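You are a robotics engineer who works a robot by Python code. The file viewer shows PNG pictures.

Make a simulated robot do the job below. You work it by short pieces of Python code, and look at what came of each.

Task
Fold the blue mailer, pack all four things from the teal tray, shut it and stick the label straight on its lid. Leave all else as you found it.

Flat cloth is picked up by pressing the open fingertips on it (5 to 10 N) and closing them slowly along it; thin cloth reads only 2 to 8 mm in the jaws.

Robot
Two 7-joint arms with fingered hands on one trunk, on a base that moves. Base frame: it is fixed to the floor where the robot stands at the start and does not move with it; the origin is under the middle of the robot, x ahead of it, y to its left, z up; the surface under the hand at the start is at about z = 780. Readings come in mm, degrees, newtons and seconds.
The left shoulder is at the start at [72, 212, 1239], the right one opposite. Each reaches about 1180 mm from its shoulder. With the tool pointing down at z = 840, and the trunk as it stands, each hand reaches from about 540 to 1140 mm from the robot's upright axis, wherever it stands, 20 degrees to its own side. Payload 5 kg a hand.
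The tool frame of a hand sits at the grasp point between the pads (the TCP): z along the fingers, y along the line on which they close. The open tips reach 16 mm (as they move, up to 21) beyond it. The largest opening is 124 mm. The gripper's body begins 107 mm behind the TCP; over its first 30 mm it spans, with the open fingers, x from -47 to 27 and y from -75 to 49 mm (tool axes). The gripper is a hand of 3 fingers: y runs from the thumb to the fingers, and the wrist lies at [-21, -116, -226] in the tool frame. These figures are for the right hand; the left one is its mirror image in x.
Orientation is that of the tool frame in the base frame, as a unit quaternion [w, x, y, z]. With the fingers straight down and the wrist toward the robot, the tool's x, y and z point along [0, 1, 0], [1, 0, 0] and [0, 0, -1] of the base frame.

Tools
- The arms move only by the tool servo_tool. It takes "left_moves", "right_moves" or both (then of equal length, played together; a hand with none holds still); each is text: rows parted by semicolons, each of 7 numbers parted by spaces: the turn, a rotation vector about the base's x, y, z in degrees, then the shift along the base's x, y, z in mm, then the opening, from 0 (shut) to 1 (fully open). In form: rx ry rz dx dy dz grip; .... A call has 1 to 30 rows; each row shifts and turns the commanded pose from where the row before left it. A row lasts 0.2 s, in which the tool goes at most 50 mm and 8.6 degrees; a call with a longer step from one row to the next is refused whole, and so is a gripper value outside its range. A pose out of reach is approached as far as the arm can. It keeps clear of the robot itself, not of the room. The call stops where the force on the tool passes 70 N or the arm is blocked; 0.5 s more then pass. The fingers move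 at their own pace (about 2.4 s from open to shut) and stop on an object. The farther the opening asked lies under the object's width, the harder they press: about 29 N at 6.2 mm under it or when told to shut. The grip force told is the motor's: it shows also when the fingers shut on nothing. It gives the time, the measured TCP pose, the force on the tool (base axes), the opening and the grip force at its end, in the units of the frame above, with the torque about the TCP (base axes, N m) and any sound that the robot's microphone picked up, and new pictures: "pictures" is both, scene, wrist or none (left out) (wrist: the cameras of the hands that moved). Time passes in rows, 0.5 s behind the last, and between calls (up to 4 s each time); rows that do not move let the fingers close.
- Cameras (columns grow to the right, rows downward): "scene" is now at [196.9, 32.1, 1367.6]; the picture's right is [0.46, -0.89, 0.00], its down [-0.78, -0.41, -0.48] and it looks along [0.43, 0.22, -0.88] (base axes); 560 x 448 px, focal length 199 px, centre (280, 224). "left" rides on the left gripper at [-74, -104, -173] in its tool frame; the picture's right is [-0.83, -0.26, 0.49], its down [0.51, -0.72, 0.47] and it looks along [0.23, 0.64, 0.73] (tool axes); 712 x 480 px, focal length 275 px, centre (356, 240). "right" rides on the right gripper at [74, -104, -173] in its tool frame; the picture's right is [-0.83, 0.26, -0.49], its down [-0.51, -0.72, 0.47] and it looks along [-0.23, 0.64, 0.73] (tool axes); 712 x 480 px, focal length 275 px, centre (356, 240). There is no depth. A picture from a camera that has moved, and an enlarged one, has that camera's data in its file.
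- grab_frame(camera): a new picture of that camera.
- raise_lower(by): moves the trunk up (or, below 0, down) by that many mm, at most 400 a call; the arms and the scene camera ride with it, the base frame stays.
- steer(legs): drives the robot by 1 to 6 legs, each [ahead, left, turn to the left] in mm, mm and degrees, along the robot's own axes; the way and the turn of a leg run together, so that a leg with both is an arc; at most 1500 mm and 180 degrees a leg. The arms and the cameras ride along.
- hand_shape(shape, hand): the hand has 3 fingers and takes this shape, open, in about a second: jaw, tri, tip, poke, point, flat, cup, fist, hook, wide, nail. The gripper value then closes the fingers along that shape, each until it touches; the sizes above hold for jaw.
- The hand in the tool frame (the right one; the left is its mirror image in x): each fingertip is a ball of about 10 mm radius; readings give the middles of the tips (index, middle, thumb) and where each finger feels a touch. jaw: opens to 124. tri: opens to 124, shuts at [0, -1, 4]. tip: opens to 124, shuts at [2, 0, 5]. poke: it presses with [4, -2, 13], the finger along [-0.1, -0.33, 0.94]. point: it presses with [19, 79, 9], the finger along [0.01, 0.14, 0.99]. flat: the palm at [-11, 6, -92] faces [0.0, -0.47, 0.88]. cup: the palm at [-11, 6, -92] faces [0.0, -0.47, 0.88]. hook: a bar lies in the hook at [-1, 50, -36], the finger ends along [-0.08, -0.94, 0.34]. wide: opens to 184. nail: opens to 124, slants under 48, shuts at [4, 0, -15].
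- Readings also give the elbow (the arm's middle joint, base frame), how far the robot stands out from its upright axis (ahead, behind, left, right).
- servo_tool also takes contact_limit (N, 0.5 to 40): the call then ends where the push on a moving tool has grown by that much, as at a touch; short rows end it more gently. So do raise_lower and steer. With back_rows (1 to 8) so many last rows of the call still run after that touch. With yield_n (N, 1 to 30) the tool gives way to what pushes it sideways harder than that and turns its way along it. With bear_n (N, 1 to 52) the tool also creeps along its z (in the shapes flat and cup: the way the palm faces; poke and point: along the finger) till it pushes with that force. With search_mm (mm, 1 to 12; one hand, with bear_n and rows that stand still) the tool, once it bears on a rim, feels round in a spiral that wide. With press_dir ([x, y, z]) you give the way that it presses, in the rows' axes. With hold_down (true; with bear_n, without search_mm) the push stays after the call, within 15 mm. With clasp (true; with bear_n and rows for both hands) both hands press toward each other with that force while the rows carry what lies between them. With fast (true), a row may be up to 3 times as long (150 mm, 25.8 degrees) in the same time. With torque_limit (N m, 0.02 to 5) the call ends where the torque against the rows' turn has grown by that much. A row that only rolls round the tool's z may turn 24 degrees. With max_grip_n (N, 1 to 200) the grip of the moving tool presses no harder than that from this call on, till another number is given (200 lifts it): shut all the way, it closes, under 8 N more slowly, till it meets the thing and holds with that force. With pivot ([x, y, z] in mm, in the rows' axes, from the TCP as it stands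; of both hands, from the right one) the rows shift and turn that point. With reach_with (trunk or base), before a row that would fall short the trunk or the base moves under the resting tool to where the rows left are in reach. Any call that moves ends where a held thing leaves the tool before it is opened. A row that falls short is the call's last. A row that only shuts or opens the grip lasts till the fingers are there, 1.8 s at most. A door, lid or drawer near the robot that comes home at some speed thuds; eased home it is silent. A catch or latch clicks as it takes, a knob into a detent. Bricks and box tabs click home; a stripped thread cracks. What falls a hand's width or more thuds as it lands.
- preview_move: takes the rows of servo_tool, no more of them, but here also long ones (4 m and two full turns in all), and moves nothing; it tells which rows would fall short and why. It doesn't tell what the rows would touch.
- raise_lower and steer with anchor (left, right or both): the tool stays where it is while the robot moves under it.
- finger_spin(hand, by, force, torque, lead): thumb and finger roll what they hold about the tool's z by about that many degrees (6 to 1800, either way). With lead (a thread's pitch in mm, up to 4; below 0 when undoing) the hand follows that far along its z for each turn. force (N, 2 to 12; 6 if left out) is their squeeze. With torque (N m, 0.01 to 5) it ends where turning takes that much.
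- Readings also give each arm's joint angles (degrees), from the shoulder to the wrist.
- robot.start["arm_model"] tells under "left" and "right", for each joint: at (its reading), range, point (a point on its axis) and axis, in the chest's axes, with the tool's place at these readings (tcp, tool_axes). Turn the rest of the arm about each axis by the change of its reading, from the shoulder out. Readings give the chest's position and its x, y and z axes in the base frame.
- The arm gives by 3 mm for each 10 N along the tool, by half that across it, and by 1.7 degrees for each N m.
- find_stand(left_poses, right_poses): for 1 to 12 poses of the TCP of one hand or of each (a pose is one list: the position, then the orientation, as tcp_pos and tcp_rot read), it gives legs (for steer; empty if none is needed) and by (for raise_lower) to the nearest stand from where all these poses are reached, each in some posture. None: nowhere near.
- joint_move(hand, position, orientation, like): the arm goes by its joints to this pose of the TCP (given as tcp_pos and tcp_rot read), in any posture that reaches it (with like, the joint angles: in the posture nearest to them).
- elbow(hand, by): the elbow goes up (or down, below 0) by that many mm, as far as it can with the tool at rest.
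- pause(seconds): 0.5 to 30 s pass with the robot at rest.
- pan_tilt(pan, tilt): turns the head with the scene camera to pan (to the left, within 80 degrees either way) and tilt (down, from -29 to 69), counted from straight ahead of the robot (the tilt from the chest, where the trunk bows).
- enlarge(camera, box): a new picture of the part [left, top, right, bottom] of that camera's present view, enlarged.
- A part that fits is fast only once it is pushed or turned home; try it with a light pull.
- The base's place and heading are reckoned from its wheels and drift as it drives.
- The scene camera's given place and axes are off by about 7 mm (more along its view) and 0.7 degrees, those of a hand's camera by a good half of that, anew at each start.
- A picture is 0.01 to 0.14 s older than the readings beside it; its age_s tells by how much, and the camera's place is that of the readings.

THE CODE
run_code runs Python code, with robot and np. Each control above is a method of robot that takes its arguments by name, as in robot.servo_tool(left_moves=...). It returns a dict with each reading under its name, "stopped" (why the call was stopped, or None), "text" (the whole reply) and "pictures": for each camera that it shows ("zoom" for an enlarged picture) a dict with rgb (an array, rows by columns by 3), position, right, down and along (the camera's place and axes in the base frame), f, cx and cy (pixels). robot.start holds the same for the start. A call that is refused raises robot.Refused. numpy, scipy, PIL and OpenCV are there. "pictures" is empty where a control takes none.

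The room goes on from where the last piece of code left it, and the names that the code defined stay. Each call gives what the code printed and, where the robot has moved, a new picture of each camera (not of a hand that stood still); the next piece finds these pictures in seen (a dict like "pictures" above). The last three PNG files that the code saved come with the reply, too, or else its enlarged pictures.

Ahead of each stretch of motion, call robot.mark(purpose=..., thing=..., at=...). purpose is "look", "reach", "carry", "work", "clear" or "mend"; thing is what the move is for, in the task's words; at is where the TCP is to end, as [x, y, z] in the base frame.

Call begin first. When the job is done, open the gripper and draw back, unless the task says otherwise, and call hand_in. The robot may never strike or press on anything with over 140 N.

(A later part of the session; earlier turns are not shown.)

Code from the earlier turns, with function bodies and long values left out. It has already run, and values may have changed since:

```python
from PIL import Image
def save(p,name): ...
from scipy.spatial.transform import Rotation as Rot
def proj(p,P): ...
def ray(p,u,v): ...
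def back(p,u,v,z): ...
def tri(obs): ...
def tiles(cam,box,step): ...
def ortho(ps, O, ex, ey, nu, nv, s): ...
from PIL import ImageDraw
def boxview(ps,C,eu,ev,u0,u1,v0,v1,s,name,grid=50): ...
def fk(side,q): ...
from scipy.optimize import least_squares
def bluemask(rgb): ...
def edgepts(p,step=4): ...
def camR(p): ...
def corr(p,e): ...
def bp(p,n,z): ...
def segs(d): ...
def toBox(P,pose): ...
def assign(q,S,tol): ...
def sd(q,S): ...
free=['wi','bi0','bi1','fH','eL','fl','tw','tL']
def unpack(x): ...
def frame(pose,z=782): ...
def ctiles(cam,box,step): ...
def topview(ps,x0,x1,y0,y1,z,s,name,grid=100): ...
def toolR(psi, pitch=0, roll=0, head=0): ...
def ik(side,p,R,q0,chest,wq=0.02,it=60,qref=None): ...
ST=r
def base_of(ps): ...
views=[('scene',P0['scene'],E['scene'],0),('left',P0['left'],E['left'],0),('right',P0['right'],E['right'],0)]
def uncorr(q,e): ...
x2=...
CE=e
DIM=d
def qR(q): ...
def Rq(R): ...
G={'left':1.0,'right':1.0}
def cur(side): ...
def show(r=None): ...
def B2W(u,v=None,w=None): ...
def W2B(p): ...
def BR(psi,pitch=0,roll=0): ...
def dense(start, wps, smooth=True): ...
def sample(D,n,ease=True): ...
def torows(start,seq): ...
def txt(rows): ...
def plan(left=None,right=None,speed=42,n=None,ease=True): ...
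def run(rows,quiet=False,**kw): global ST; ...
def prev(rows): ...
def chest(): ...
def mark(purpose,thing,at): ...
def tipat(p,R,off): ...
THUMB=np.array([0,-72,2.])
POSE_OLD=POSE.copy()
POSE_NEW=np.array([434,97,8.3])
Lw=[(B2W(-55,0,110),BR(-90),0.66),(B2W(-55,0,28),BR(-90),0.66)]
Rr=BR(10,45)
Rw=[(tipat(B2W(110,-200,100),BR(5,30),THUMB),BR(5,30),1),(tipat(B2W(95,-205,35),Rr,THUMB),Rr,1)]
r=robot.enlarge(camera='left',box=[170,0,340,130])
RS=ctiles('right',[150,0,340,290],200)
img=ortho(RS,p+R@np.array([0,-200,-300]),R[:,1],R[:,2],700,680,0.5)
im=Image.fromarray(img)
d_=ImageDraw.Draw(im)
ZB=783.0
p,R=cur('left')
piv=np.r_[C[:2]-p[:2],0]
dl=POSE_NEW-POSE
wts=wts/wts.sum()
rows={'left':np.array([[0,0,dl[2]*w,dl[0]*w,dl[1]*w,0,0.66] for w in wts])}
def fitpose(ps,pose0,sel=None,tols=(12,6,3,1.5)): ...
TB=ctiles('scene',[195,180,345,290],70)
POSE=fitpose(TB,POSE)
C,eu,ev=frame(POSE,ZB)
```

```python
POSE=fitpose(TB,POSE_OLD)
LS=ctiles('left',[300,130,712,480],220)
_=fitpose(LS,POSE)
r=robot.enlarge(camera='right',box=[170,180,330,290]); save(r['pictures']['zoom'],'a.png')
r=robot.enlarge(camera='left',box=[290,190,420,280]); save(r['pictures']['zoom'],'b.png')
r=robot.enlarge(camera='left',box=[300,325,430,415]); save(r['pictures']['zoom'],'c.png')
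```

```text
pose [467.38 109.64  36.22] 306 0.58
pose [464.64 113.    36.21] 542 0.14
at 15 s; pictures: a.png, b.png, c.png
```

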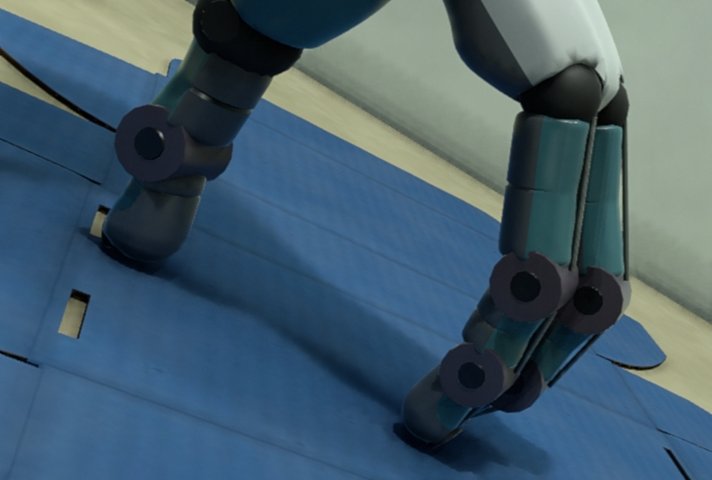

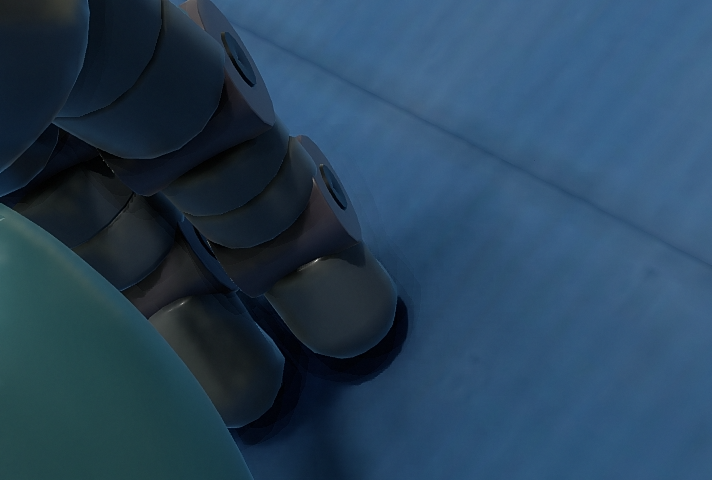

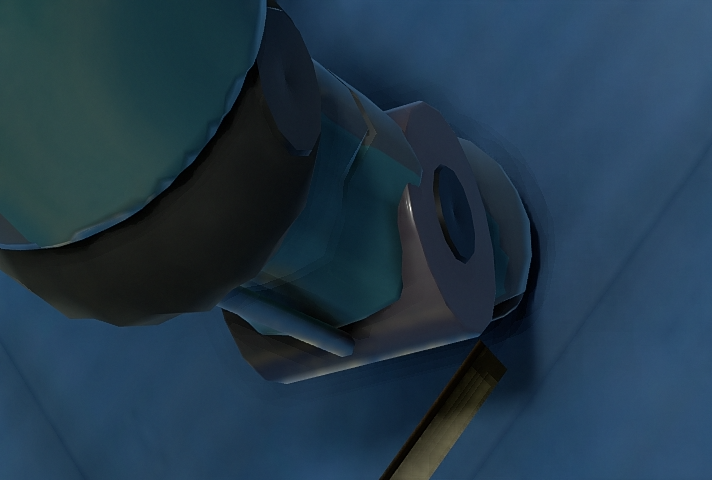

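```python
ch=chest()
for nm,u,v,w,psi,pit in [('side0',230,-20,0,90,0),('side1',240,-20,15,90,25),('side2',60,0,150,90,25),('side3',110,0,30,90,0),('side4',110,0,30,90,-20),('side60',230,-20,0,60,20),('ear',150,0,40,0,0),('hold',60,0,16,60,0),('lidflap',150,250,0,90,0),('lidflap45',150,250,0,45,0),('backear',150,120,0,90,0),('tuck',50,350,0,0,0)]:
    q,err,pts=ik('right',B2W(u,v,w),BR(psi,pit),[45,20,-25,90,50,-80,-50],ch)
    print('R',nm,q.round(0),round(err,1),pts[3].round(0))
    q,err,pts=ik('left',B2W(-u,v,w),BR(-psi,pit),ST['left_joint angles'],ch)
    print('      L',nm,q.round(0),round(err,1),pts[3].round(0))
# refit cameras with per-view pose noise and known z
def rawview(ps,k): return (k,uncorr(ps[0],CE[k]),np.concatenate([edgepts(p) for p in ps]),1)
views2=views+[rawview(TB,'scene'),rawview(LS,'left'),rawview(ctiles('right',[0,170,380,360],200),'right')]
nv=len(views2)
def calib(views2,x0):
    x3=x0.copy()
    for tol in [6,3,1.5]:
        def parts(x):
            pose,z,d,e=unpack(x[:30]); return [pose,x[30:33]],z,d,e,x[33:].reshape(-1,6)
        poses,z,d,e,ve=parts(x3)
        A=[assign(toBox(bp(corr(p,e[k]+ve[i]),n,z),poses[g]),segs(d),tol) for i,(k,p,n,g) in enumerate(views2)]
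        def res(x):
            poses,z,d,e,ve=parts(x); S=segs(d); r=[]
            for i,((k,p,n,g),(m,j)) in enumerate(zip(views2,A)):
                r.append(sd(toBox(bp(corr(p,e[k]+ve[i]),n[m],z),poses[g]),S[j])/2.0)
            r.append([(z-783)/0.5]); r.append(e['scene']/np.array([4,4,6,.4,.4,.4]))
            for k in ['left','right']: r.append(e[k]/np.array([2.2,2.2,3,.22,.22,.22]))
            r.append((ve/np.array([1,1,1,.12,.12,.12])).ravel())
            return np.concatenate(r)
        s=least_squares(res,x3,loss='soft_l1',f_scale=2); x3=s.x
        print(tol,[int(a[0].sum()) for a in A],2*np.std(s.fun[:-19-6*len(views2)]))
    poses,z,d,e,ve=parts(x3); print(poses,z,{k:round(float(d[k]),1) for k in free}); print({k:v.round(2) for k,v in e.items()}); print(ve.round(2))
    return x3,poses,d,e
x3,poses,d3,e3=calib(views2,np.r_[x2,np.zeros(6*nv)])
```

```text
R side0 [  63.   19.  -38.   45.   75.  -96. -107.] 0.0 [ 251. -286. 1077.]
      L side0 [ 24.  44. -28. 108.  63. -62. -34.] 0.0 [-151.  545. 1006.]
R side1 [  78.   11.  -43.    2.   94. -107. -131.] 25.9 [ 311. -207. 1171.]
      L side1 [ 10.  42. -13. 105.  92. -49. -64.] 0.0 [-229.  527.  989.]
R side2 [  60.   16.  -31.   62.   96. -103.  -87.] 0.0 [ 235. -267. 1051.]
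      L side2 [ 31.  31. -23. 108.  71. -57. -36.] 0.0 [-72. 468. 963.]
R side3 [ 59.  17. -39.  62.  74. -96. -92.] 0.0 [ 228. -270. 1043.]
      L side3 [ 36.  33. -34. 102.  57. -68. -28.] 0.0 [-50. 483. 982.]
R side4 [ 59.  18. -46.  72.  58. -94. -82.] 0.0 [ 226. -272. 1041.]
      L side4 [ 47.  30. -45.  97.  50. -84. -19.] 0.0 [  26.  467. 1009.]
R side60 [ 52.  21. -18.  51.  84. -86. -92.] 0.0 [ 193. -318. 1018.]
      L side60 [  2.  35. -12. 115.  43. -38. -15.] 0.0 [-279.  474.  956.]
R ear [ 36.  13. -16.  92.  26. -73. -10.] 0.0 [  86. -274.  931.]
      L ear [ 20.  11. -22. 114. -16. -92.  47.] 0.0 [-120.  304.  886.]
R hold [ 46.  16. -30.  78.  61. -83. -62.] 0.0 [ 158. -276.  977.]
      L hold [ 32.  24. -33. 104.  28. -68.   5.] 0.0 [-56. 414. 938.]
R lidflap [  76.   -0.  -39.   21.   67.  -84. -109.] 127.7 [ 295. -117. 1156.]
      L lidflap [ 56.  26. -31.  56.  71. -68. -61.] 0.0 [  89.  455. 1050.]
R lidflap45 [ 74.  -0. -36.  21.  66. -60. -73.] 62.0 [ 288. -119. 1140.]
      L lidflap45 [ 45.  26. -26.  75.  36. -59.  -3.] 0.0 [ 27. 447. 996.]
R backear [  74.    4.  -40.   24.   71.  -88. -111.] 30.7 [ 292. -152. 1137.]
      L backear [ 42.  33. -31.  83.  66. -67. -45.] 0.0 [ -12.  487. 1002.]
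R tuck [ 77.  -7. -77.  21.  63. -33.   3.] 77.1 [ 273.  -53. 1148.]
      L tuck [ 62.   5. -21.  42.  -6. -59.  45.] 0.0 [ 174.  302. 1059.]
6 [619, 607, 281, 424, 448, 703, 536, 373, 551, 71] 0.48538743107326676
3 [622, 610, 283, 427, 446, 706, 532, 363, 542, 56] 0.2728365901850275
1.5 [622, 611, 284, 427, 438, 704, 525, 354, 544, 44] 0.18984744581716748
[array([469.45443096, 110.75781404,  36.22409745]), array([467.30715682, 111.04181079,  36.27698933])] 783.3020628242117 {'wi': 280.5, 'bi0': 73.3, 'bi1': 70.4, 'fH': 153.8, 'eL': 189.1, 'fl': 177.6, 'tw': 104.3, 'tL': 374.5}
{'scene': array([-5.39,  4.  , -5.89,  0.34,  0.98, -0.38]), 'left': array([-2.88,  2.8 ,  1.6 ,  0.51, -0.06,  0.  ]), 'right': array([-4.21,  2.26, -3.58, -0.02,  0.18,  0.15])}
[[-0.07  0.14 -0.06  0.01  0.01 -0.  ]
 [ 0.32  0.51 -0.54 -0.04  0.03  0.08]
 [ 0.22 -0.49  0.16  0.04  0.02  0.01]
 [-0.46  0.05  0.13 -0.02  0.02  0.02]
 [ 0.1   0.04 -0.33  0.02  0.02 -0.02]
 [-0.13  0.27  0.67  0.07  0.01 -0.11]
 [-0.56 -0.31 -0.01  0.02  0.1   0.01]
 [ 0.14 -0.    0.11  0.02  0.   -0.02]
 [-0.73 -0.28  0.06  0.08 -0.07  0.03]
 [-0.31  1.5  -0.51 -0.06 -0.06  0.02]]
at 15 s; pictures: 187_zoom.png, 188_zoom.png, 189_zoom.png
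```

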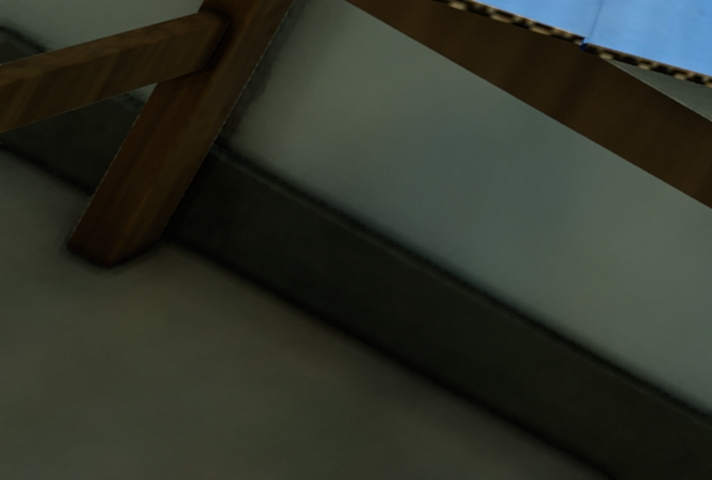

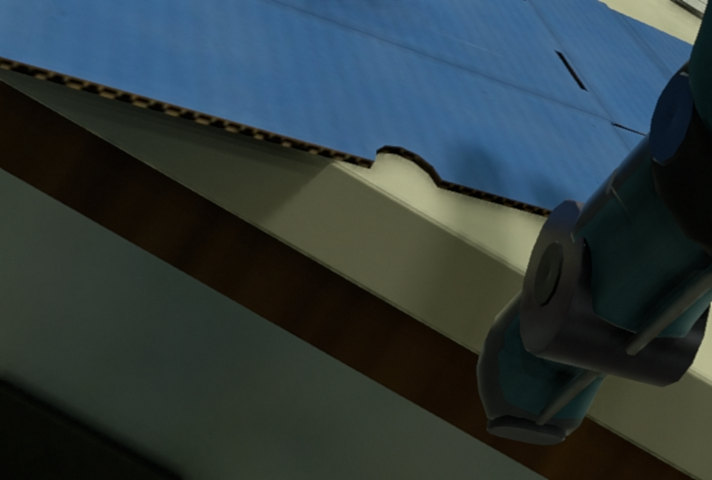

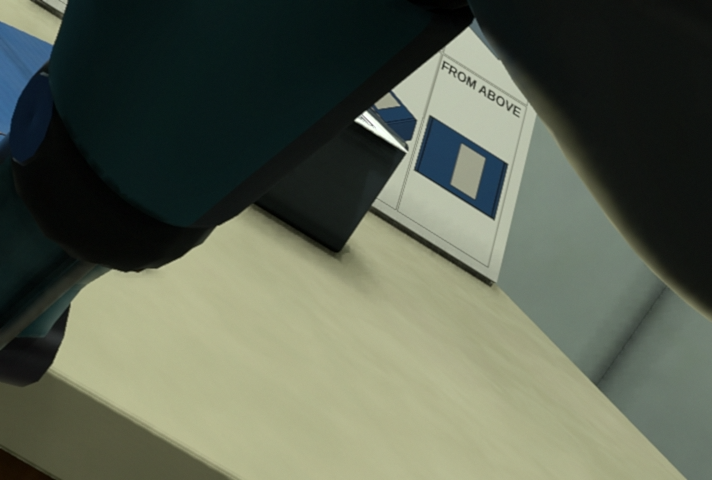

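```python
CE=e3; DIM=d3; POSE=poses[1].copy(); POSE_OLD=POSE.copy()
TH66=np.array([0.2,-51.8,4.5])
RL=toolR(-81.7,25); PIV=B2W(-75,0,0)
p,R=cur('left')
Lw=[(p+[0,0,14],R,0.66),(tipat(PIV+[0,0,26],RL,TH66),RL,0.66),(tipat(PIV+[0,0,15],RL,TH66),RL,0.66)]
RR=toolR(25,25); PR=B2W(215,-35,0)
Rw=[(tipat(PR+[-90,20,65],toolR(23,32),THUMB),toolR(23,32),1),(tipat(PR+[0,0,40],RR,THUMB),RR,1),(tipat(PR+[0,0,15],RR,THUMB),RR,1)]
mark('mend','blue mailer',Rw[-1][0])
rows=plan(Lw,Rw); prev(rows)
run(rows)
run({'left':np.array([[0,0,0,0,0,0,0.66]]*5)},bear_n=3,hold_down=True,press_dir=[0,0,-1])
```

```text
10 rows: every row is in reach
left fingertips at the last pose, as now bent (base frame): [[427.0, 78.0, 836.0], [449.0, 82.0, 836.0], [423.0, 172.0, 794.0]]
right fingertips at the last pose, as now bent (base frame): [[682.0, -20.0, 856.0], [693.0, -42.0, 855.0], [567.0, -83.0, 797.0]]
t 17.9 stopped: None
  left [428.6 126.6 821.1] box [-35.4 -22.   38.1] F [0.5, 1.1, 3.7] T [0.2, 0.02, -0.03] open 81.9 0.0 q [39, 25, -30, 84, 91, -72, -73] elb [-11, 429, 965]
  right [626.9 -55.6 831.1] box [228.8  30.1  48.1] F [0.1, 0.5, 0.1] T [-0.01, 0.01, -0.02] open 123.9 0.1 q [37, 33, -35, 92, 19, -34, 24] elb [91, -416, 984]
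   | left_fingertips: [[-7.8, 50.0, 4.5], [14.1, 51.6, 5.1], [0.0, -50.8, 4.3]]
   | left_touch: [-, -, [-5.3, -58.0, 15.1]]
   | right_fingertips: [[8.7, 71.1, 3.7], [-15.9, 72.7, 4.7], [-0.4, -72.0, 2.0]]
   | left joints allow a turn about the tool's z of: [130.0, -180.0]
   | right joints allow a turn about the tool's z of: [220.0, -30.0]
t 19.3 stopped: None
  left [428.6 126.6 821.1] box [-35.4 -22.   38.1] F [0.5, 0.1, 2.5] T [0.1, -0.01, -0.03] open 82.2 0.1 q [39, 25, -30, 84, 91, -72, -73] elb [-11, 429, 965]
  right [626.9 -55.2 830.7] box [228.4  30.3  47.7] F [0.0, 0.0, 0.3] T [0.03, -0.01, 0.01] open 123.9 0.1 q [37, 33, -35, 92, 19, -34, 24] elb [91, -416, 984]
   | left_mean force: [0.54, -0.12, 3.19]
   | left_still pressing with: 3
   | left_fingertips: [[-7.8, 50.0, 4.5], [14.1, 51.6, 5.1], [0.0, -50.8, 4.3]]
   | left_touch: [-, -, [-5.0, -58.5, 14.7]]
   | right_mean force: [-0.01, -0.34, 0.0]
   | right_fingertips: [[8.7, 71.1, 3.7], [-15.9, 72.7, 4.7], [-0.4, -72.0, 2.0]]
   | left joints allow a turn about the tool's z of: [130.0, -180.0]
at 19 s; pictures: scene, right, left
```

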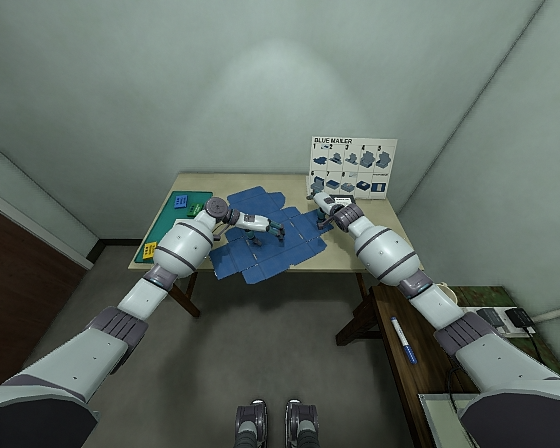

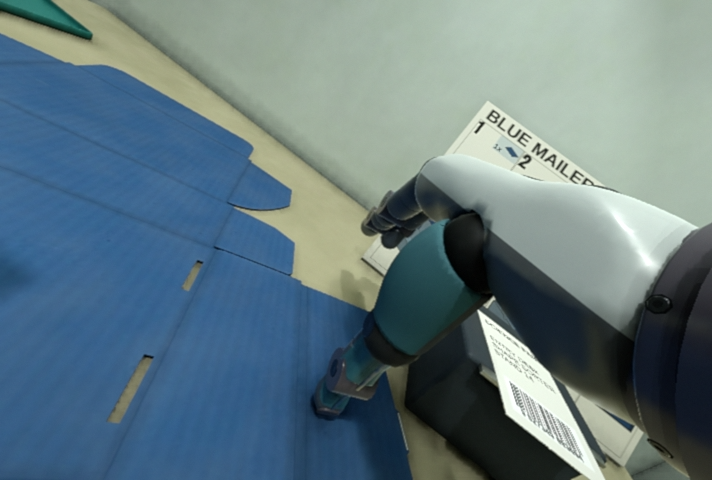

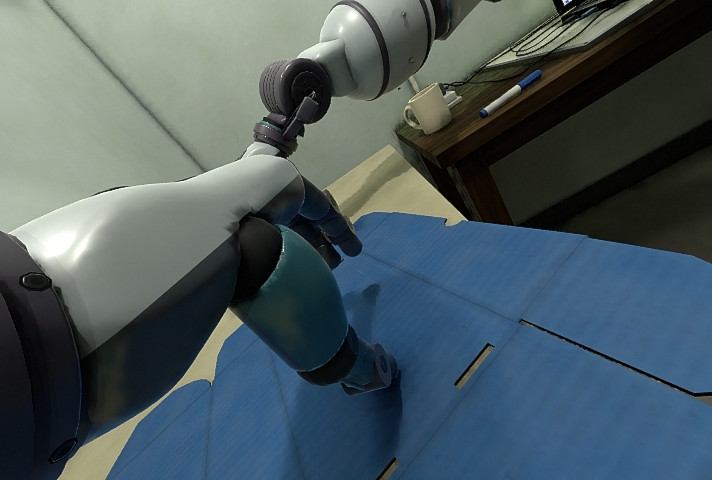

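```python
RR=toolR(45,6); THW=np.array([0,-102,-19.])
tp=tipat(PR+[0,0,42],RR,THW)
mark('mend','blue mailer',tipat(PR+[0,0,10],RR,THW))
run(plan(None,[(tp,RR,1)]),quiet=True)
ST=robot.hand_shape(shape='wide',hand='right'); G['right']=1; show()
def tipsW(s): p,R=cur(s); return np.array(ST[s+'_fingertips'])@R.T+p
print(tipsW('right').round(1),W2B(tipsW('right')).round(1))
```

```text
t 21.7 stopped: None
  left [428.3 126.9 820.8] box [-35.9 -22.1  37.8] F [-1.0, -0.5, 2.8] T [0.12, 0.07, 0.01] open 81.0 0.1 q [39, 25, -30, 84, 90, -72, -73] elb [-11, 429, 965]
  right [639.2 -10.6 815.3] box [199.8  66.6  32.3] F [0.4, -0.9, -1.0] T [0.0, -0.01, -0.02] open 182.0 0.0 q [58, 33, -55, 77, 56, -44, -5] elb [204, -396, 1070]
   | left_still pressing with: 3
   | left_fingertips: [[-7.8, 50.0, 4.5], [14.1, 51.6, 5.1], [-0.2, -51.9, 2.6]]
   | left_touch: [-, -, [-4.8, -58.1, 14.8]]
   | right_fingertips: [[9.4, 101.0, -17.6], [-15.9, 98.6, -17.1], [1.1, -103.1, -17.9]]
[[702.4  65.7 843.4]
 [718.6  46.1 842.8]
 [564.4 -83.5 822.2]] [[175.6 162.7  60.4]
 [201.  164.1  59.8]
 [214.3 -36.8  39.2]]
at 22 s; pictures: scene, right
```

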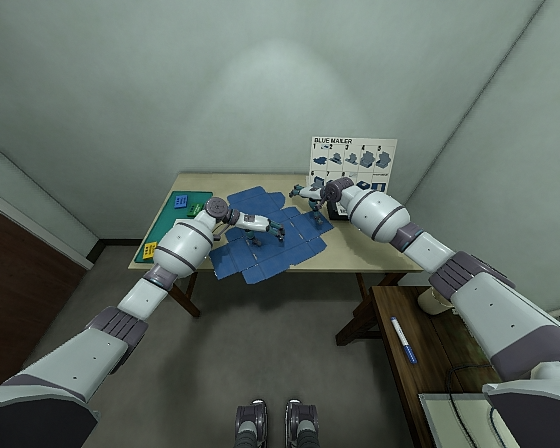

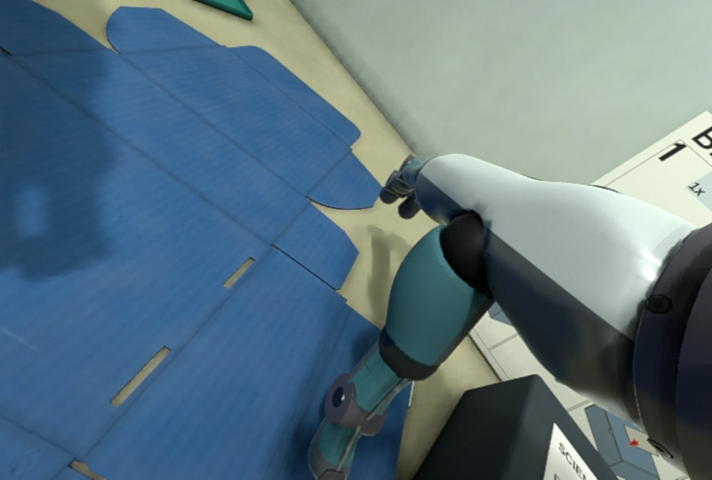

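```python
THW=np.array([1.1,-103.1,-17.9])
run({'right':np.array([[0,0,0,0,0,-14,1],[0,0,0,0,0,-10,1]])},quiet=True)
run({'right':np.array([[0,0,0,0,0,0,1]]*5)},bear_n=6,hold_down=True,press_dir=[0,0,-1])
print(W2B(tipsW('right')).round(1),W2B(tipsW('left')).round(1))
```

```text
t 24.1 stopped: None
  left [428.2 126.  822.6] box [-35.2 -22.7  39.6] F [-0.1, -0.6, 4.6] T [0.24, 0.06, -0.01] open 81.7 0.0 q [38, 25, -30, 84, 91, -72, -73] elb [-11, 429, 965]
  right [637.1 -10.6 782.3] box [198.5  64.9  -0.7] F [-0.5, -0.2, 3.7] T [-0.21, 0.23, 0.07] open 183.5 0.1 q [57, 32, -55, 73, 56, -42, -7] elb [203, -384, 1058]
   | left_mean force: [0.31, -0.58, 2.78]
   | left_still pressing with: 3
   | left_fingertips: [[-7.8, 50.0, 4.5], [14.1, 51.6, 5.1], [0.3, -52.1, 2.9]]
   | left_touch: [-, -, [-4.1, -58.7, 14.0]]
   | right_mean force: [0.09, 0.04, 1.29]
   | right_still pressing with: 6
   | right_fingertips: [[8.5, 100.6, -19.1], [-15.8, 101.5, -18.3], [-1.4, -104.4, -20.2]]
   | right_touch: [-, -, [-0.7, -105.5, -11.1]]
   | right joints allow a turn about the tool's z of: [170.0, -80.0]
[[175.1 160.8  27.8]
 [198.9 165.4  27.2]
 [216.  -39.5   9.5]] [[  2.8 -51.9  56.4]
 [ 14.6 -33.4  56.6]
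 [-75.7  -0.6  15.2]]
at 24 s; pictures: scene, right
```

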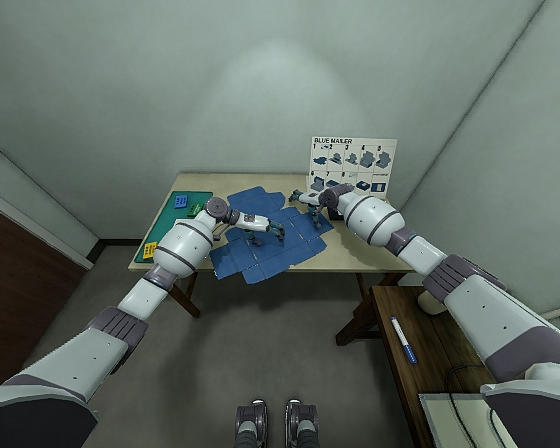

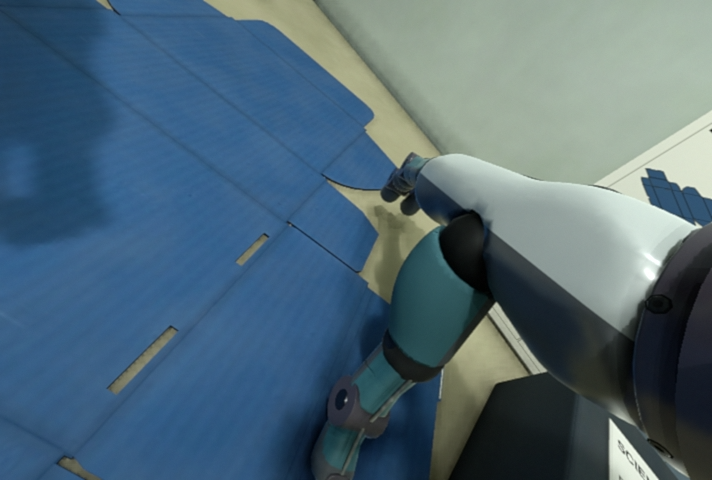

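```python
def arcrows(P,Cc,ang,n,g,pre=1):
    wts=np.ones(n); wts[0]=.5; wts[-1]=.5; a=np.r_[0,np.cumsum(wts)/wts.sum()]*ang
    pts=[Cc+Rot.from_euler('z',t,degrees=True).apply(P-Cc) for t in a]
    return np.array([[0,0,0,0,0,0,g]]*pre+[[0,0,0,*(b-a_)[:2],0,g] for a_,b in zip(pts[:-1],pts[1:])])
Pt=tipsW('right')[2]; Cc=B2W(-95,0,0)
mark('work','blue mailer',cur('right')[0]+(Cc+Rot.from_euler('z',-28,degrees=True).apply(Pt-Cc)-Pt))
run({'right':arcrows(Pt,Cc,-14,7,1)},bear_n=6,hold_down=True,press_dir=[0,0,-1])
TB=ctiles('scene',[195,180,345,290],70)
C0=B2W(0,0,0); g0=np.r_[(Cc+Rot.from_euler('z',-14,degrees=True).apply(C0-Cc))[:2],POSE[2]-14]
POSE=fitpose(TB,g0,tols=(25,12,6,3,1.5)); print(g0)
C,eu,ev=frame(POSE,ZB); _=boxview(TB,C,eu,ev,-380,380,-200,420,0.8,'a.png')
print(W2B(tipsW('right')).round(1),W2B(tipsW('left')).round(1))
```

```text
t 26.2 stopped: None
  left [428.5 126.4 822.5] box [-35.3 -22.2  39.5] F [-1.2, -0.1, 2.0] T [0.1, 0.05, 0.02] open 81.6 0.1 q [39, 25, -30, 84, 91, -72, -73] elb [-11, 429, 965]
  right [568.3 -38.6 779.4] box [180.4  -7.1  -3.6] F [2.0, -0.1, 2.8] T [-0.23, 0.21, 0.12] open 182.8 0.1 q [50, 39, -54, 87, 51, -43, 0] elb [157, -438, 1054]
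   | left_still pressing with: 3
   | left_fingertips: [[-7.8, 50.0, 4.5], [14.1, 51.6, 5.1], [0.1, -52.4, 3.7]]
   | left_touch: [-, -, [-5.8, -58.3, 14.7]]
   | right_still pressing with: 6
   | right_fingertips: [[8.5, 100.6, -19.1], [-15.8, 101.5, -18.3], [-0.5, -101.9, -19.1]]
   | right_touch: [-, -, [-0.6, -103.5, -9.8]]
   | right joints allow a turn about the tool's z of: [220.0, -170.0]
pose [448.76  96.06  23.27] 62 0.72
[447.10969066  99.71818499  22.27698933]
[[126.5 144.7  25. ]
 [148.7 154.6  24.4]
 [209.6 -39.1   5.7]] [[  7.8 -26.4  56.3]
 [ 15.1  -5.6  56.4]
 [-80.4   5.4  14.3]]
at 26 s; pictures: scene, right, a.png
```

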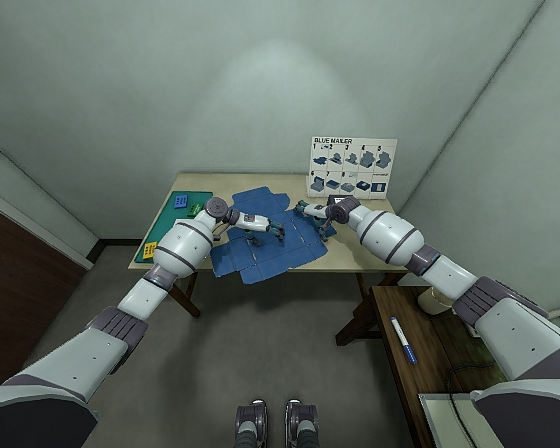

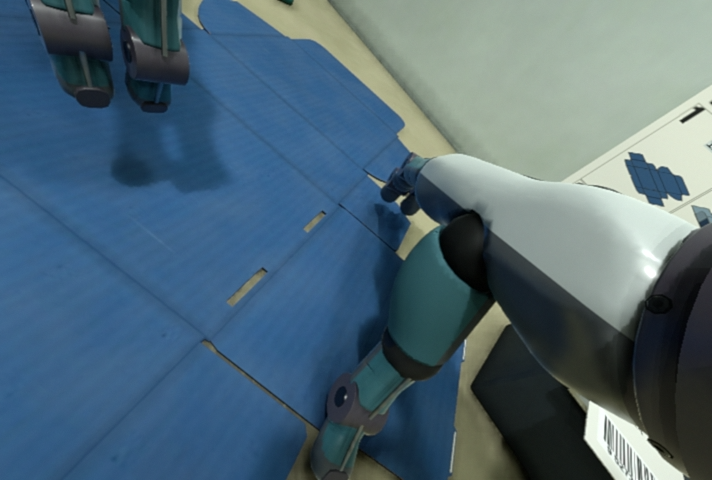

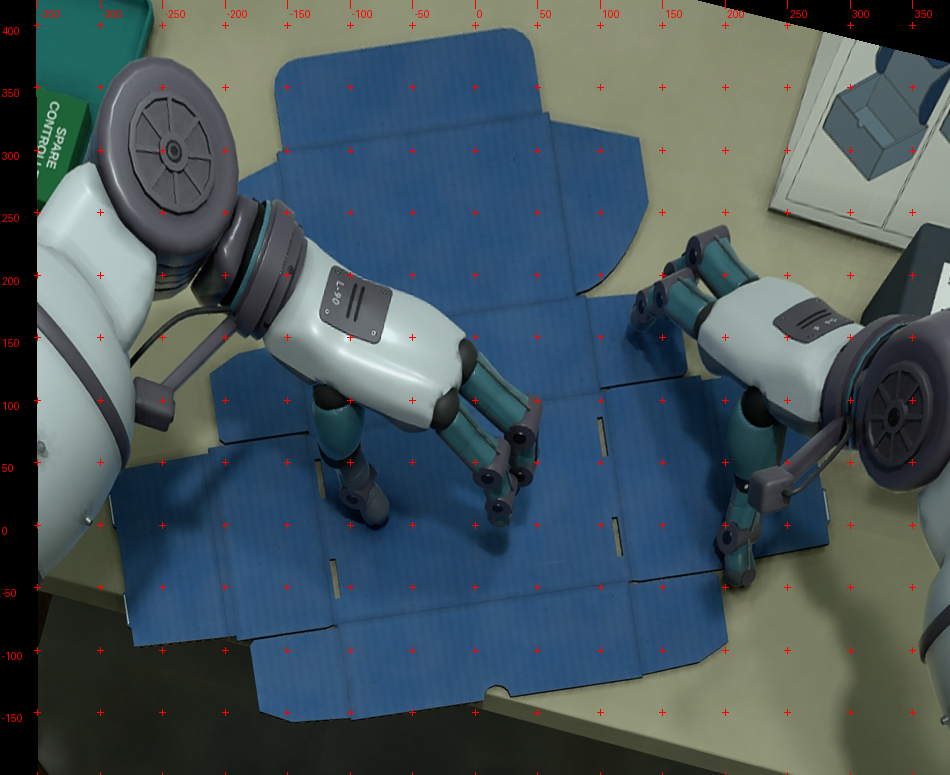

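```python
POSE=fitpose(TB,[463,101,30],tols=(20,12,6,3,1.5))
RS=ctiles('right',[0,0,500,480],250); _=fitpose(RS,POSE)
LS=ctiles('left',[300,180,712,480],220); _=fitpose(LS,POSE)
C,eu,ev=frame(POSE,ZB); _=boxview(TB,C,eu,ev,-380,380,-200,420,0.8,'a.png')
print(W2B(tipsW('right')).round(1),W2B(tipsW('left')).round(1))
p,R=cur('right'); print('table z by touch',p+R@np.array([-0.6,-103.5,-9.8]))
```

```text
pose [459.6  106.64  31.71] 322 0.35
pose [458.84 107.35  32.5 ] 268 0.48
pose [459.51 107.07  31.9 ] 252 0.16
[[149.6 109.8  25. ]
 [173.  116.4  24.4]
 [204.9 -84.2   5.7]] [[  7.2 -42.   56.3]
 [ 17.4 -22.6  56.4]
 [-75.4   2.3  14.3]]
table z by touch [ 495.23465874 -112.56007321  779.2839054 ]
at 26 s; pictures: a.png
```

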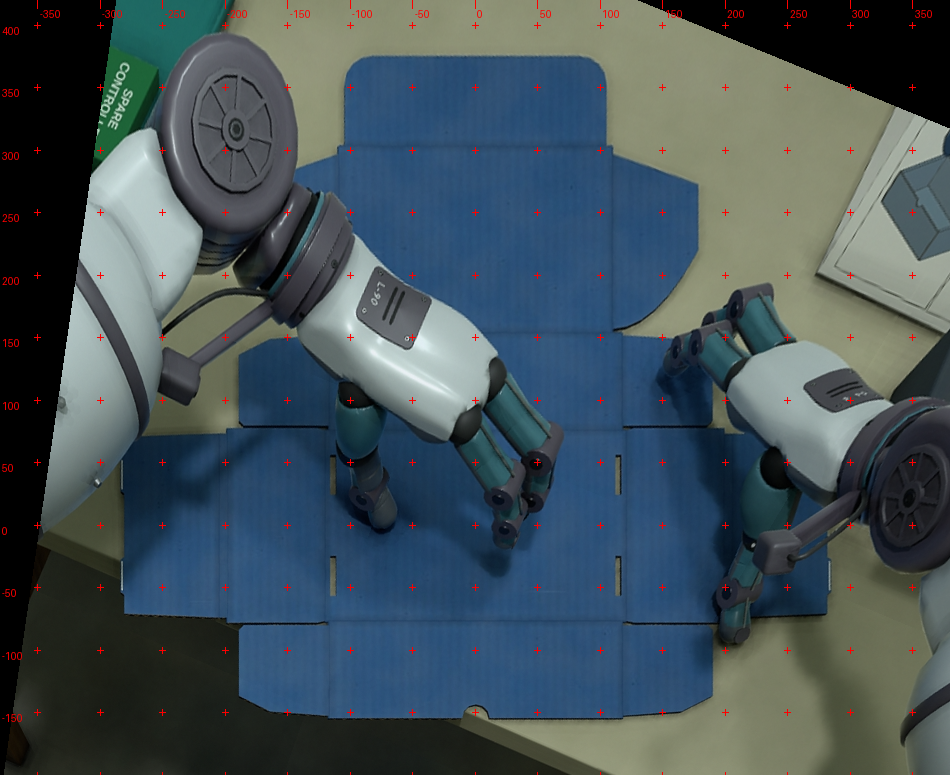

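```python
POSE=np.array([459.5,106.9,31.8])
NAIL=np.array([0,-58.5,15.7])
Rn=BR(0,50); p,R=cur('right')
Rw=[(p+[-10,0,45],R,0.85),(tipat(B2W(110,-165,45),BR(3,40),NAIL),BR(3,40),0.5),(tipat(B2W(88,-166,18),Rn,NAIL),Rn,0.45),(tipat(B2W(88,-164,6),Rn,NAIL),Rn,0.45)]
mark('reach','front wall of the blue mailer',Rw[-1][0])
rows=plan(None,Rw); prev(rows); run(rows)
def ptB(s,off): p,R=cur(s); return W2B(p+R@np.asarray(off,float))
print(ptB('right',NAIL).round(1),W2B(tipsW('right')).round(1))
r=robot.enlarge(camera='right',box=[270,310,430,420]); save(r['pictures']['zoom'],'a.png')
```

```text
10 rows: every row is in reach
right fingertips at the last pose, as now bent (base frame): [[425.0, -8.0, 932.0], [439.0, -28.0, 932.0], [320.0, -83.0, 775.0]]
t 28.8 stopped: None
  left [427.3 125.9 822.2] box [-33.1 -17.4  39.2] F [-0.2, -0.2, 2.5] T [0.15, 0.04, 0.0] open 82.4 0.0 q [39, 25, -30, 84, 90, -72, -73] elb [-11, 429, 965]
  right [387.6 -39.8 842. ] box [  86.8 -138.4   59. ] F [0.0, -0.6, 0.2] T [-0.02, 0.02, 0.01] open 90.4 0.0 q [-2, 27, -17, 115, -5, -3, 26] elb [-185, -425, 925]
   | left_still pressing with: 3
   | left_fingertips: [[-7.8, 50.0, 4.5], [14.1, 51.6, 5.1], [0.1, -51.8, 3.7]]
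   | left_touch: [-, -, [-5.5, -58.6, 14.8]]
   | right_fingertips: [[7.8, 50.0, 5.2], [-14.9, 50.2, 5.4], [1.0, -55.0, 3.8]]
   | right joints allow a turn about the tool's z of: [30.0, -120.0]
[  86.7 -163.6    3.9] [[  79.  -102.6   94.2]
 [ 101.7 -102.2   94.2]
 [  85.8 -170.6   14.2]]
at 29 s; pictures: scene, right, a.png
```

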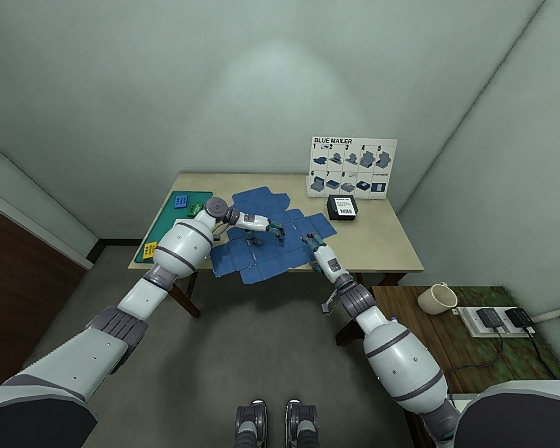

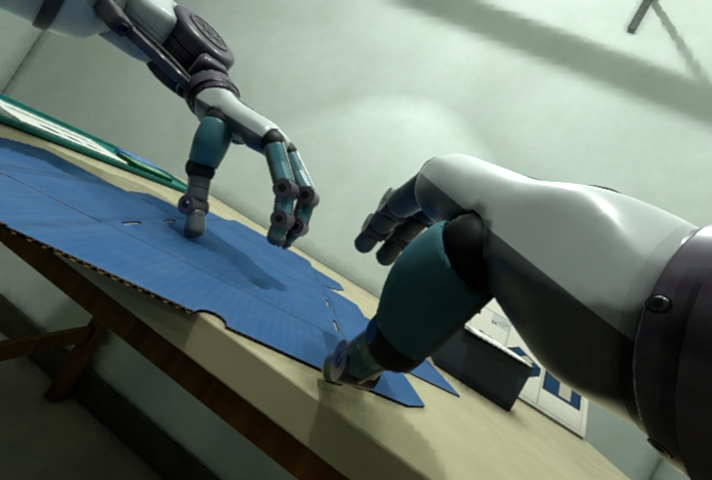

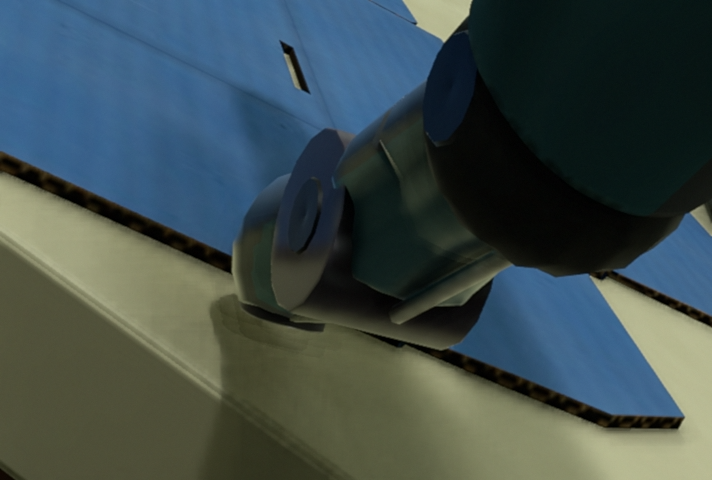

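```python
def still(s,n=4): return {s:np.array([[0,0,0,0,0,0,G[s]]]*n,float)}
def relB(s,du,dv,dw,n=1,g=None):
    C,eu,ev=frame(POSE,ZB); d=(du*eu+dv*ev+np.array([0,0,dw]))/n
    return np.array([[0,0,0,*d,G[s] if g is None else g]]*n,float)
mark('work','front wall of the blue mailer',cur('right')[0]+B2W(0,14,-6)-B2W(0,0,0))
run(still('left',3),bear_n=10,hold_down=True,press_dir=[0,0,-1],quiet=True)
run(still('right',6),bear_n=3,press_dir=[0,0,-1])
def touchB(s):
    t=ST.get(s+'_touch'); 
    print(s,'touch',t)
    if t:
        for x in t:
            if x is not None and not isinstance(x,str): print('   ->',ptB(s,x).round(1))
touchB('right'); print(W2B(tipsW('right')).round(1))
run({'right':relB('right',0,20,0,8)},contact_limit=4)
touchB('right'); print(W2B(tipsW('right')).round(1))
r=robot.enlarge(camera='right',box=[270,310,430,420]); save(r['pictures']['zoom'],'a.png')
```

```text
t 31.4 stopped: None
  left [428.9 125.6 820.3] box [-32.  -16.2  37.3] F [0.0, -0.3, 9.8] T [0.44, 0.08, -0.04] open 81.8 0.1 q [39, 25, -30, 85, 90, -72, -73] elb [-7, 426, 965]
  right [387.1 -40.5 834.8] box [  87.1 -139.2   51.8] F [-0.5, 0.1, 0.1] T [-0.02, -0.02, 0.02] open 82.3 0.1 q [-2, 27, -17, 114, -5, -2, 26] elb [-186, -422, 928]
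   | left_mean force: [0.52, 1.09, 9.62]
   | left_still pressing with: 10
   | left_fingertips: [[-7.8, 50.0, 4.5], [14.1, 51.6, 5.1], [-0.3, -51.9, 3.6]]
   | left_touch: [-, -, [-5.3, -57.8, 14.6]]
   | right_mean force: [-0.04, -0.14, -0.01]
   | right_fingertips: [[8.2, 51.5, 5.3], [-14.9, 50.2, 5.4], [0.3, -53.2, 3.8]]
   | right joints allow a turn about the tool's z of: [30.0, -120.0]
right touch None
[[  78.9 -102.3   88.1]
 [ 102.  -102.9   86.9]
 [  86.8 -170.3    8.4]]
t 33.7 stopped: stopped in row 8 (right hand): the force on the tool changed by as much as was asked; the commanded pose now lies on the row's line, as far along as the tool got
  left [429.1 126.2 820.7] box [-32.4 -15.7  37.7] F [0.8, 0.6, 11.2] T [0.5, 0.09, -0.08] open 83.5 0.0 q [39, 25, -30, 85, 90, -72, -73] elb [-7, 426, 965]
  right [401.2 -35.4 835.7] box [  90.2 -124.5   52.7] F [-1.6, -0.5, -0.6] T [-0.07, 0.03, 0.0] open 83.8 0.0 q [0, 27, -18, 113, -5, -4, 26] elb [-170, -420, 924]
   | left_still pressing with: 10
   | left_fingertips: [[-7.8, 50.0, 4.5], [14.1, 51.6, 5.1], [-0.2, -51.9, 4.2]]
   | left_touch: [-, -, [-5.7, -59.0, 14.9]]
   | right_fingertips: [[8.2, 51.5, 5.3], [-14.9, 50.2, 5.4], [0.0, -51.9, 3.6]]
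   | right_touch: [-, -, [-6.7, -56.4, 14.3]]
   | right joints allow a turn about the tool's z of: [30.0, -120.0]
   | stopped in row 8 (right hand): the force on the tool changed by as much as was asked; the commanded pose now lies on the row's line, as far along as the tool got
right touch [None, None, [-6.7, -56.4, 14.3]]
   -> [  96.9 -149.9    0.4]
[[  81.9  -87.3   88.7]
 [ 105.   -88.    87.6]
 [  90.3 -155.2   10.7]]
at 34 s; pictures: scene, right, a.png
```

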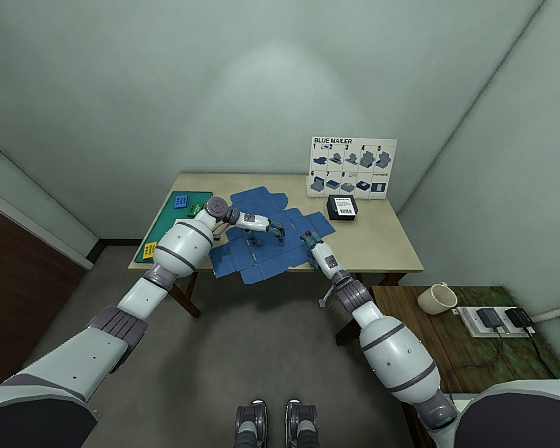

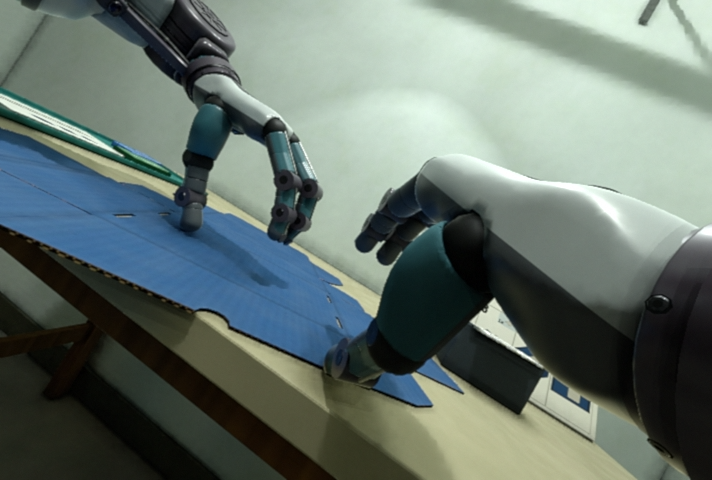

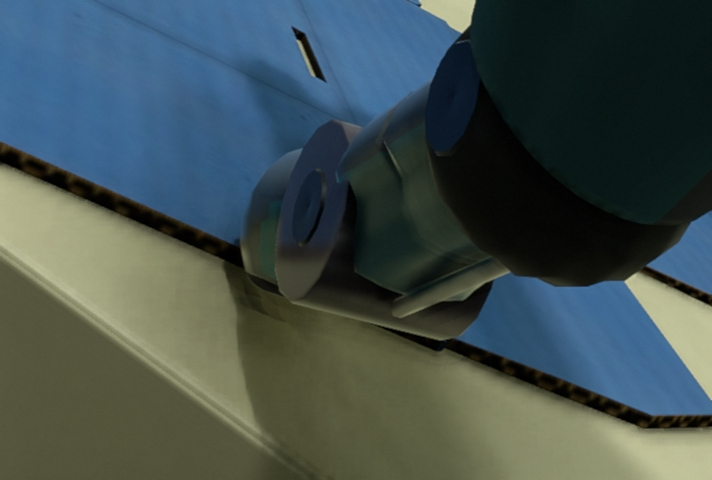

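```python
run({'right':np.r_[relB('right',0,-5,0),relB('right',0,0,-2)]},quiet=True)
run(still('right',7),bear_n=4,press_dir=[0,0,-1])
touchB('right'); print(W2B(tipsW('right')).round(1))
```

```text
t 36.4 stopped: None
  left [428.2 127.9 820.5] box [-34.3 -15.5  37.5] F [1.2, 1.3, 10.4] T [0.54, 0.06, -0.11] open 83.0 0.1 q [39, 25, -30, 84, 90, -72, -73] elb [-7, 426, 965]
  right [396.6 -35.3 834.8] box [  87.7 -128.4   51.8] F [0.8, 1.6, 4.0] T [0.05, 0.11, -0.01] open 84.6 0.0 q [-1, 26, -18, 113, -5, -3, 25] elb [-177, -417, 923]
   | left_mean force: [1.53, 1.11, 10.77]
   | left_still pressing with: 10
   | left_fingertips: [[-7.8, 50.0, 4.5], [14.1, 51.6, 5.1], [-0.3, -51.9, 3.8]]
   | left_touch: [-, -, [-5.0, -57.6, 15.5]]
   | right_mean force: [-0.28, 0.86, 3.85]
   | right_fingertips: [[8.2, 51.5, 5.3], [-14.9, 50.2, 5.4], [-0.6, -51.3, 4.3]]
   | right_touch: [-, -, [5.1, -58.5, 16.2]]
   | right joints allow a turn about the tool's z of: [30.0, -120.0]
right touch [None, None, [5.1, -58.5, 16.2]]
   -> [  82.6 -153.3   -3.5]
[[  79.4  -91.5   88.1]
 [ 102.5  -92.1   86.9]
 [  88.4 -157.8    9.6]]
at 36 s; pictures: scene, right
```

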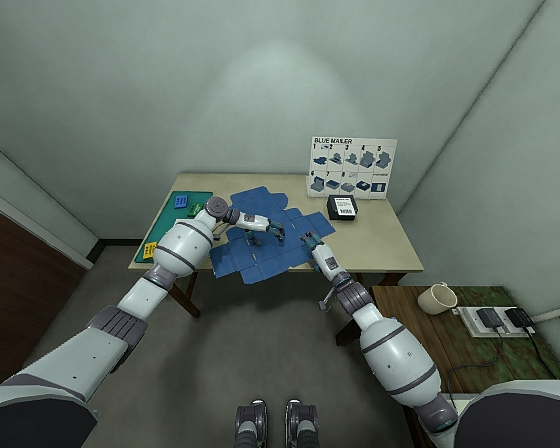

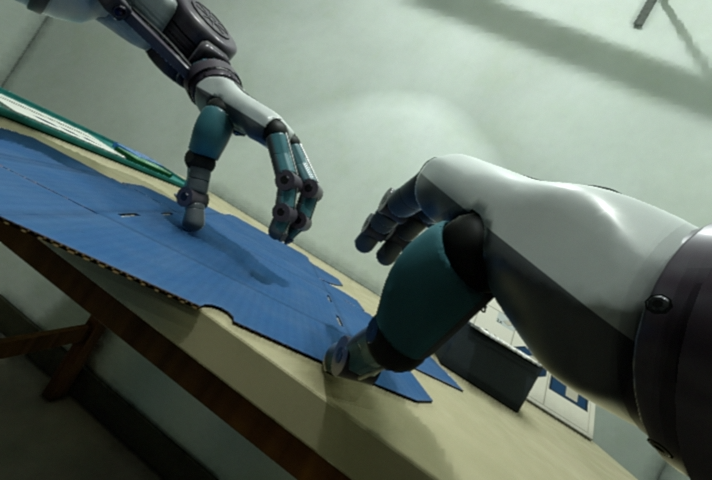

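```python
run({'right':relB('right',0,8,0,4)},bear_n=4,press_dir=[0,0,-1])
touchB('right'); print(W2B(tipsW('right')).round(1))
r=robot.enlarge(camera='right',box=[270,310,430,420]); save(r['pictures']['zoom'],'a.png')
LS=ctiles('left',[300,180,712,480],220); _=fitpose(LS,POSE)
```

```text
t 37.7 stopped: None
  left [427.8 127.6 820.4] box [-34.3 -16.   37.4] F [2.1, 0.9, 10.2] T [0.49, 0.06, -0.11] open 82.5 0.0 q [39, 25, -30, 85, 90, -72, -73] elb [-7, 426, 965]
  right [402.5 -32.1 837.4] box [  88.1 -121.7   54.4] F [-2.3, -0.5, 7.1] T [-0.13, 0.31, 0.0] open 85.9 0.0 q [0, 27, -18, 113, -5, -4, 25] elb [-168, -415, 922]
   | left_still pressing with: 10
   | left_fingertips: [[-7.8, 50.0, 4.5], [14.1, 51.6, 5.1], [-0.3, -51.9, 3.8]]
   | left_touch: [-, -, [-4.9, -58.7, 15.2]]
   | right_fingertips: [[8.2, 51.5, 5.3], [-14.9, 50.2, 5.4], [-1.1, -55.5, 4.1]]
   | right_touch: [-, -, [2.9, -62.0, 15.4]]
   | right joints allow a turn about the tool's z of: [30.0, -120.0]
right touch [None, None, [2.9, -62.0, 15.4]]
   -> [  85.1 -149.8   -3. ]
[[  79.9  -84.5   90.4]
 [ 103.   -85.2   89.3]
 [  89.1 -154.3    9.3]]
pose [462.25 107.56  33.45] 227 0.17
at 38 s; pictures: scene, right, a.png
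```

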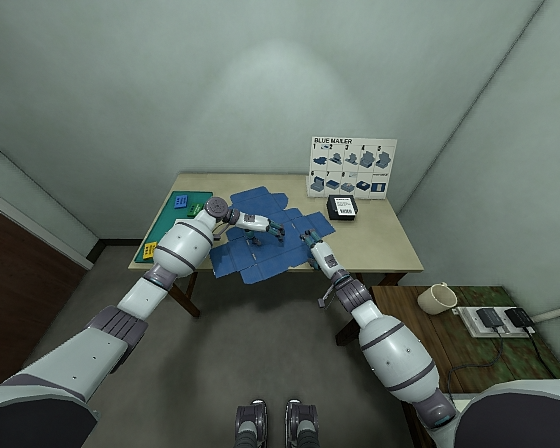

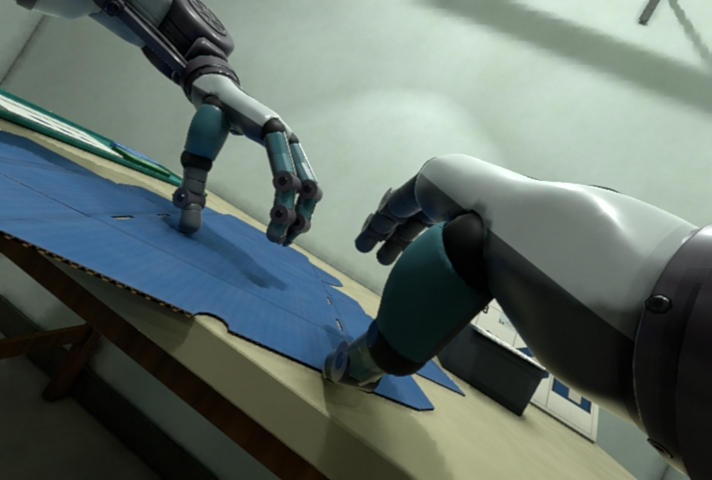

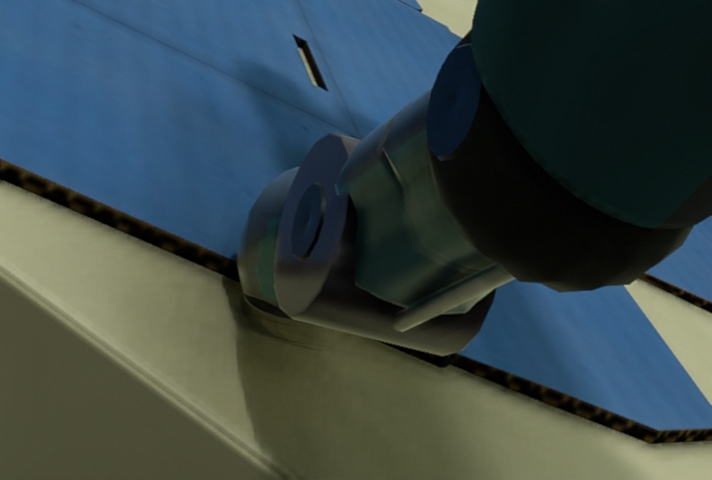

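```python
POSE=np.array([462.2,107.4,33.4])
def hingerows(s,pt,axis,ang,n,turn=1.0,off=None,g=None):
    # carry tool point 'off' round a hinge (box coords), turning the tool by turn*ang
    C,eu,ev=frame(POSE,ZB); ax=axis[0]*eu+axis[1]*ev+np.array([0,0,axis[2]]); H=B2W(*pt)
    p,R=cur(s); off=np.zeros(3) if off is None else np.asarray(off,float); P=p+R@off; seq=[]
    for t in np.arange(1,n+1)/n:
        Q=H+Rot.from_rotvec(ax*np.radians(ang*t)).apply(P-H); S=Rot.from_rotvec(ax*np.radians(ang*t*turn)).as_matrix()@R
        seq.append((Q-S@off,S,G[s] if g is None else g))
    return torows((p,R),seq)
print(ptB('right',NAIL))
rows={'right':hingerows('right',(0,-76.3,-1.5),(-1,0,0),25,6,turn=0.6,off=NAIL)}
run(rows); touchB('right'); print(W2B(tipsW('right')).round(1))
```

```text
[  82.74877804 -152.24096996   -0.4837391 ]
t 39.4 stopped: None
  left [428.6 127.7 820.4] box [-35.4 -16.9  37.4] F [1.1, 1.3, 10.5] T [0.54, 0.07, -0.07] open 82.6 0.0 q [39, 25, -30, 84, 90, -72, -73] elb [-7, 426, 965]
  right [421.1 -19.1 857.1] box [  83.  -103.9   74.1] F [-0.5, 0.3, -0.2] T [0.02, 0.01, -0.01] open 83.5 0.0 q [10, 34, -26, 118, 3, -28, 27] elb [-84, -452, 945]
   | left_still pressing with: 10
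   | left_fingertips: [[-7.8, 50.0, 4.5], [14.1, 51.6, 5.1], [-0.3, -51.9, 3.8]]
   | left_touch: [-, -, [-4.5, -58.3, 15.2]]
   | right_fingertips: [[8.2, 51.5, 5.3], [-14.9, 50.2, 5.4], [0.0, -52.3, 3.8]]
   | right joints allow a turn about the tool's z of: [40.0, -90.0]
right touch None
[[  75.8  -58.8   99.8]
 [  98.8  -60.4   99.1]
 [  82.2 -144.2   40.5]]
at 39 s; pictures: scene, right
```

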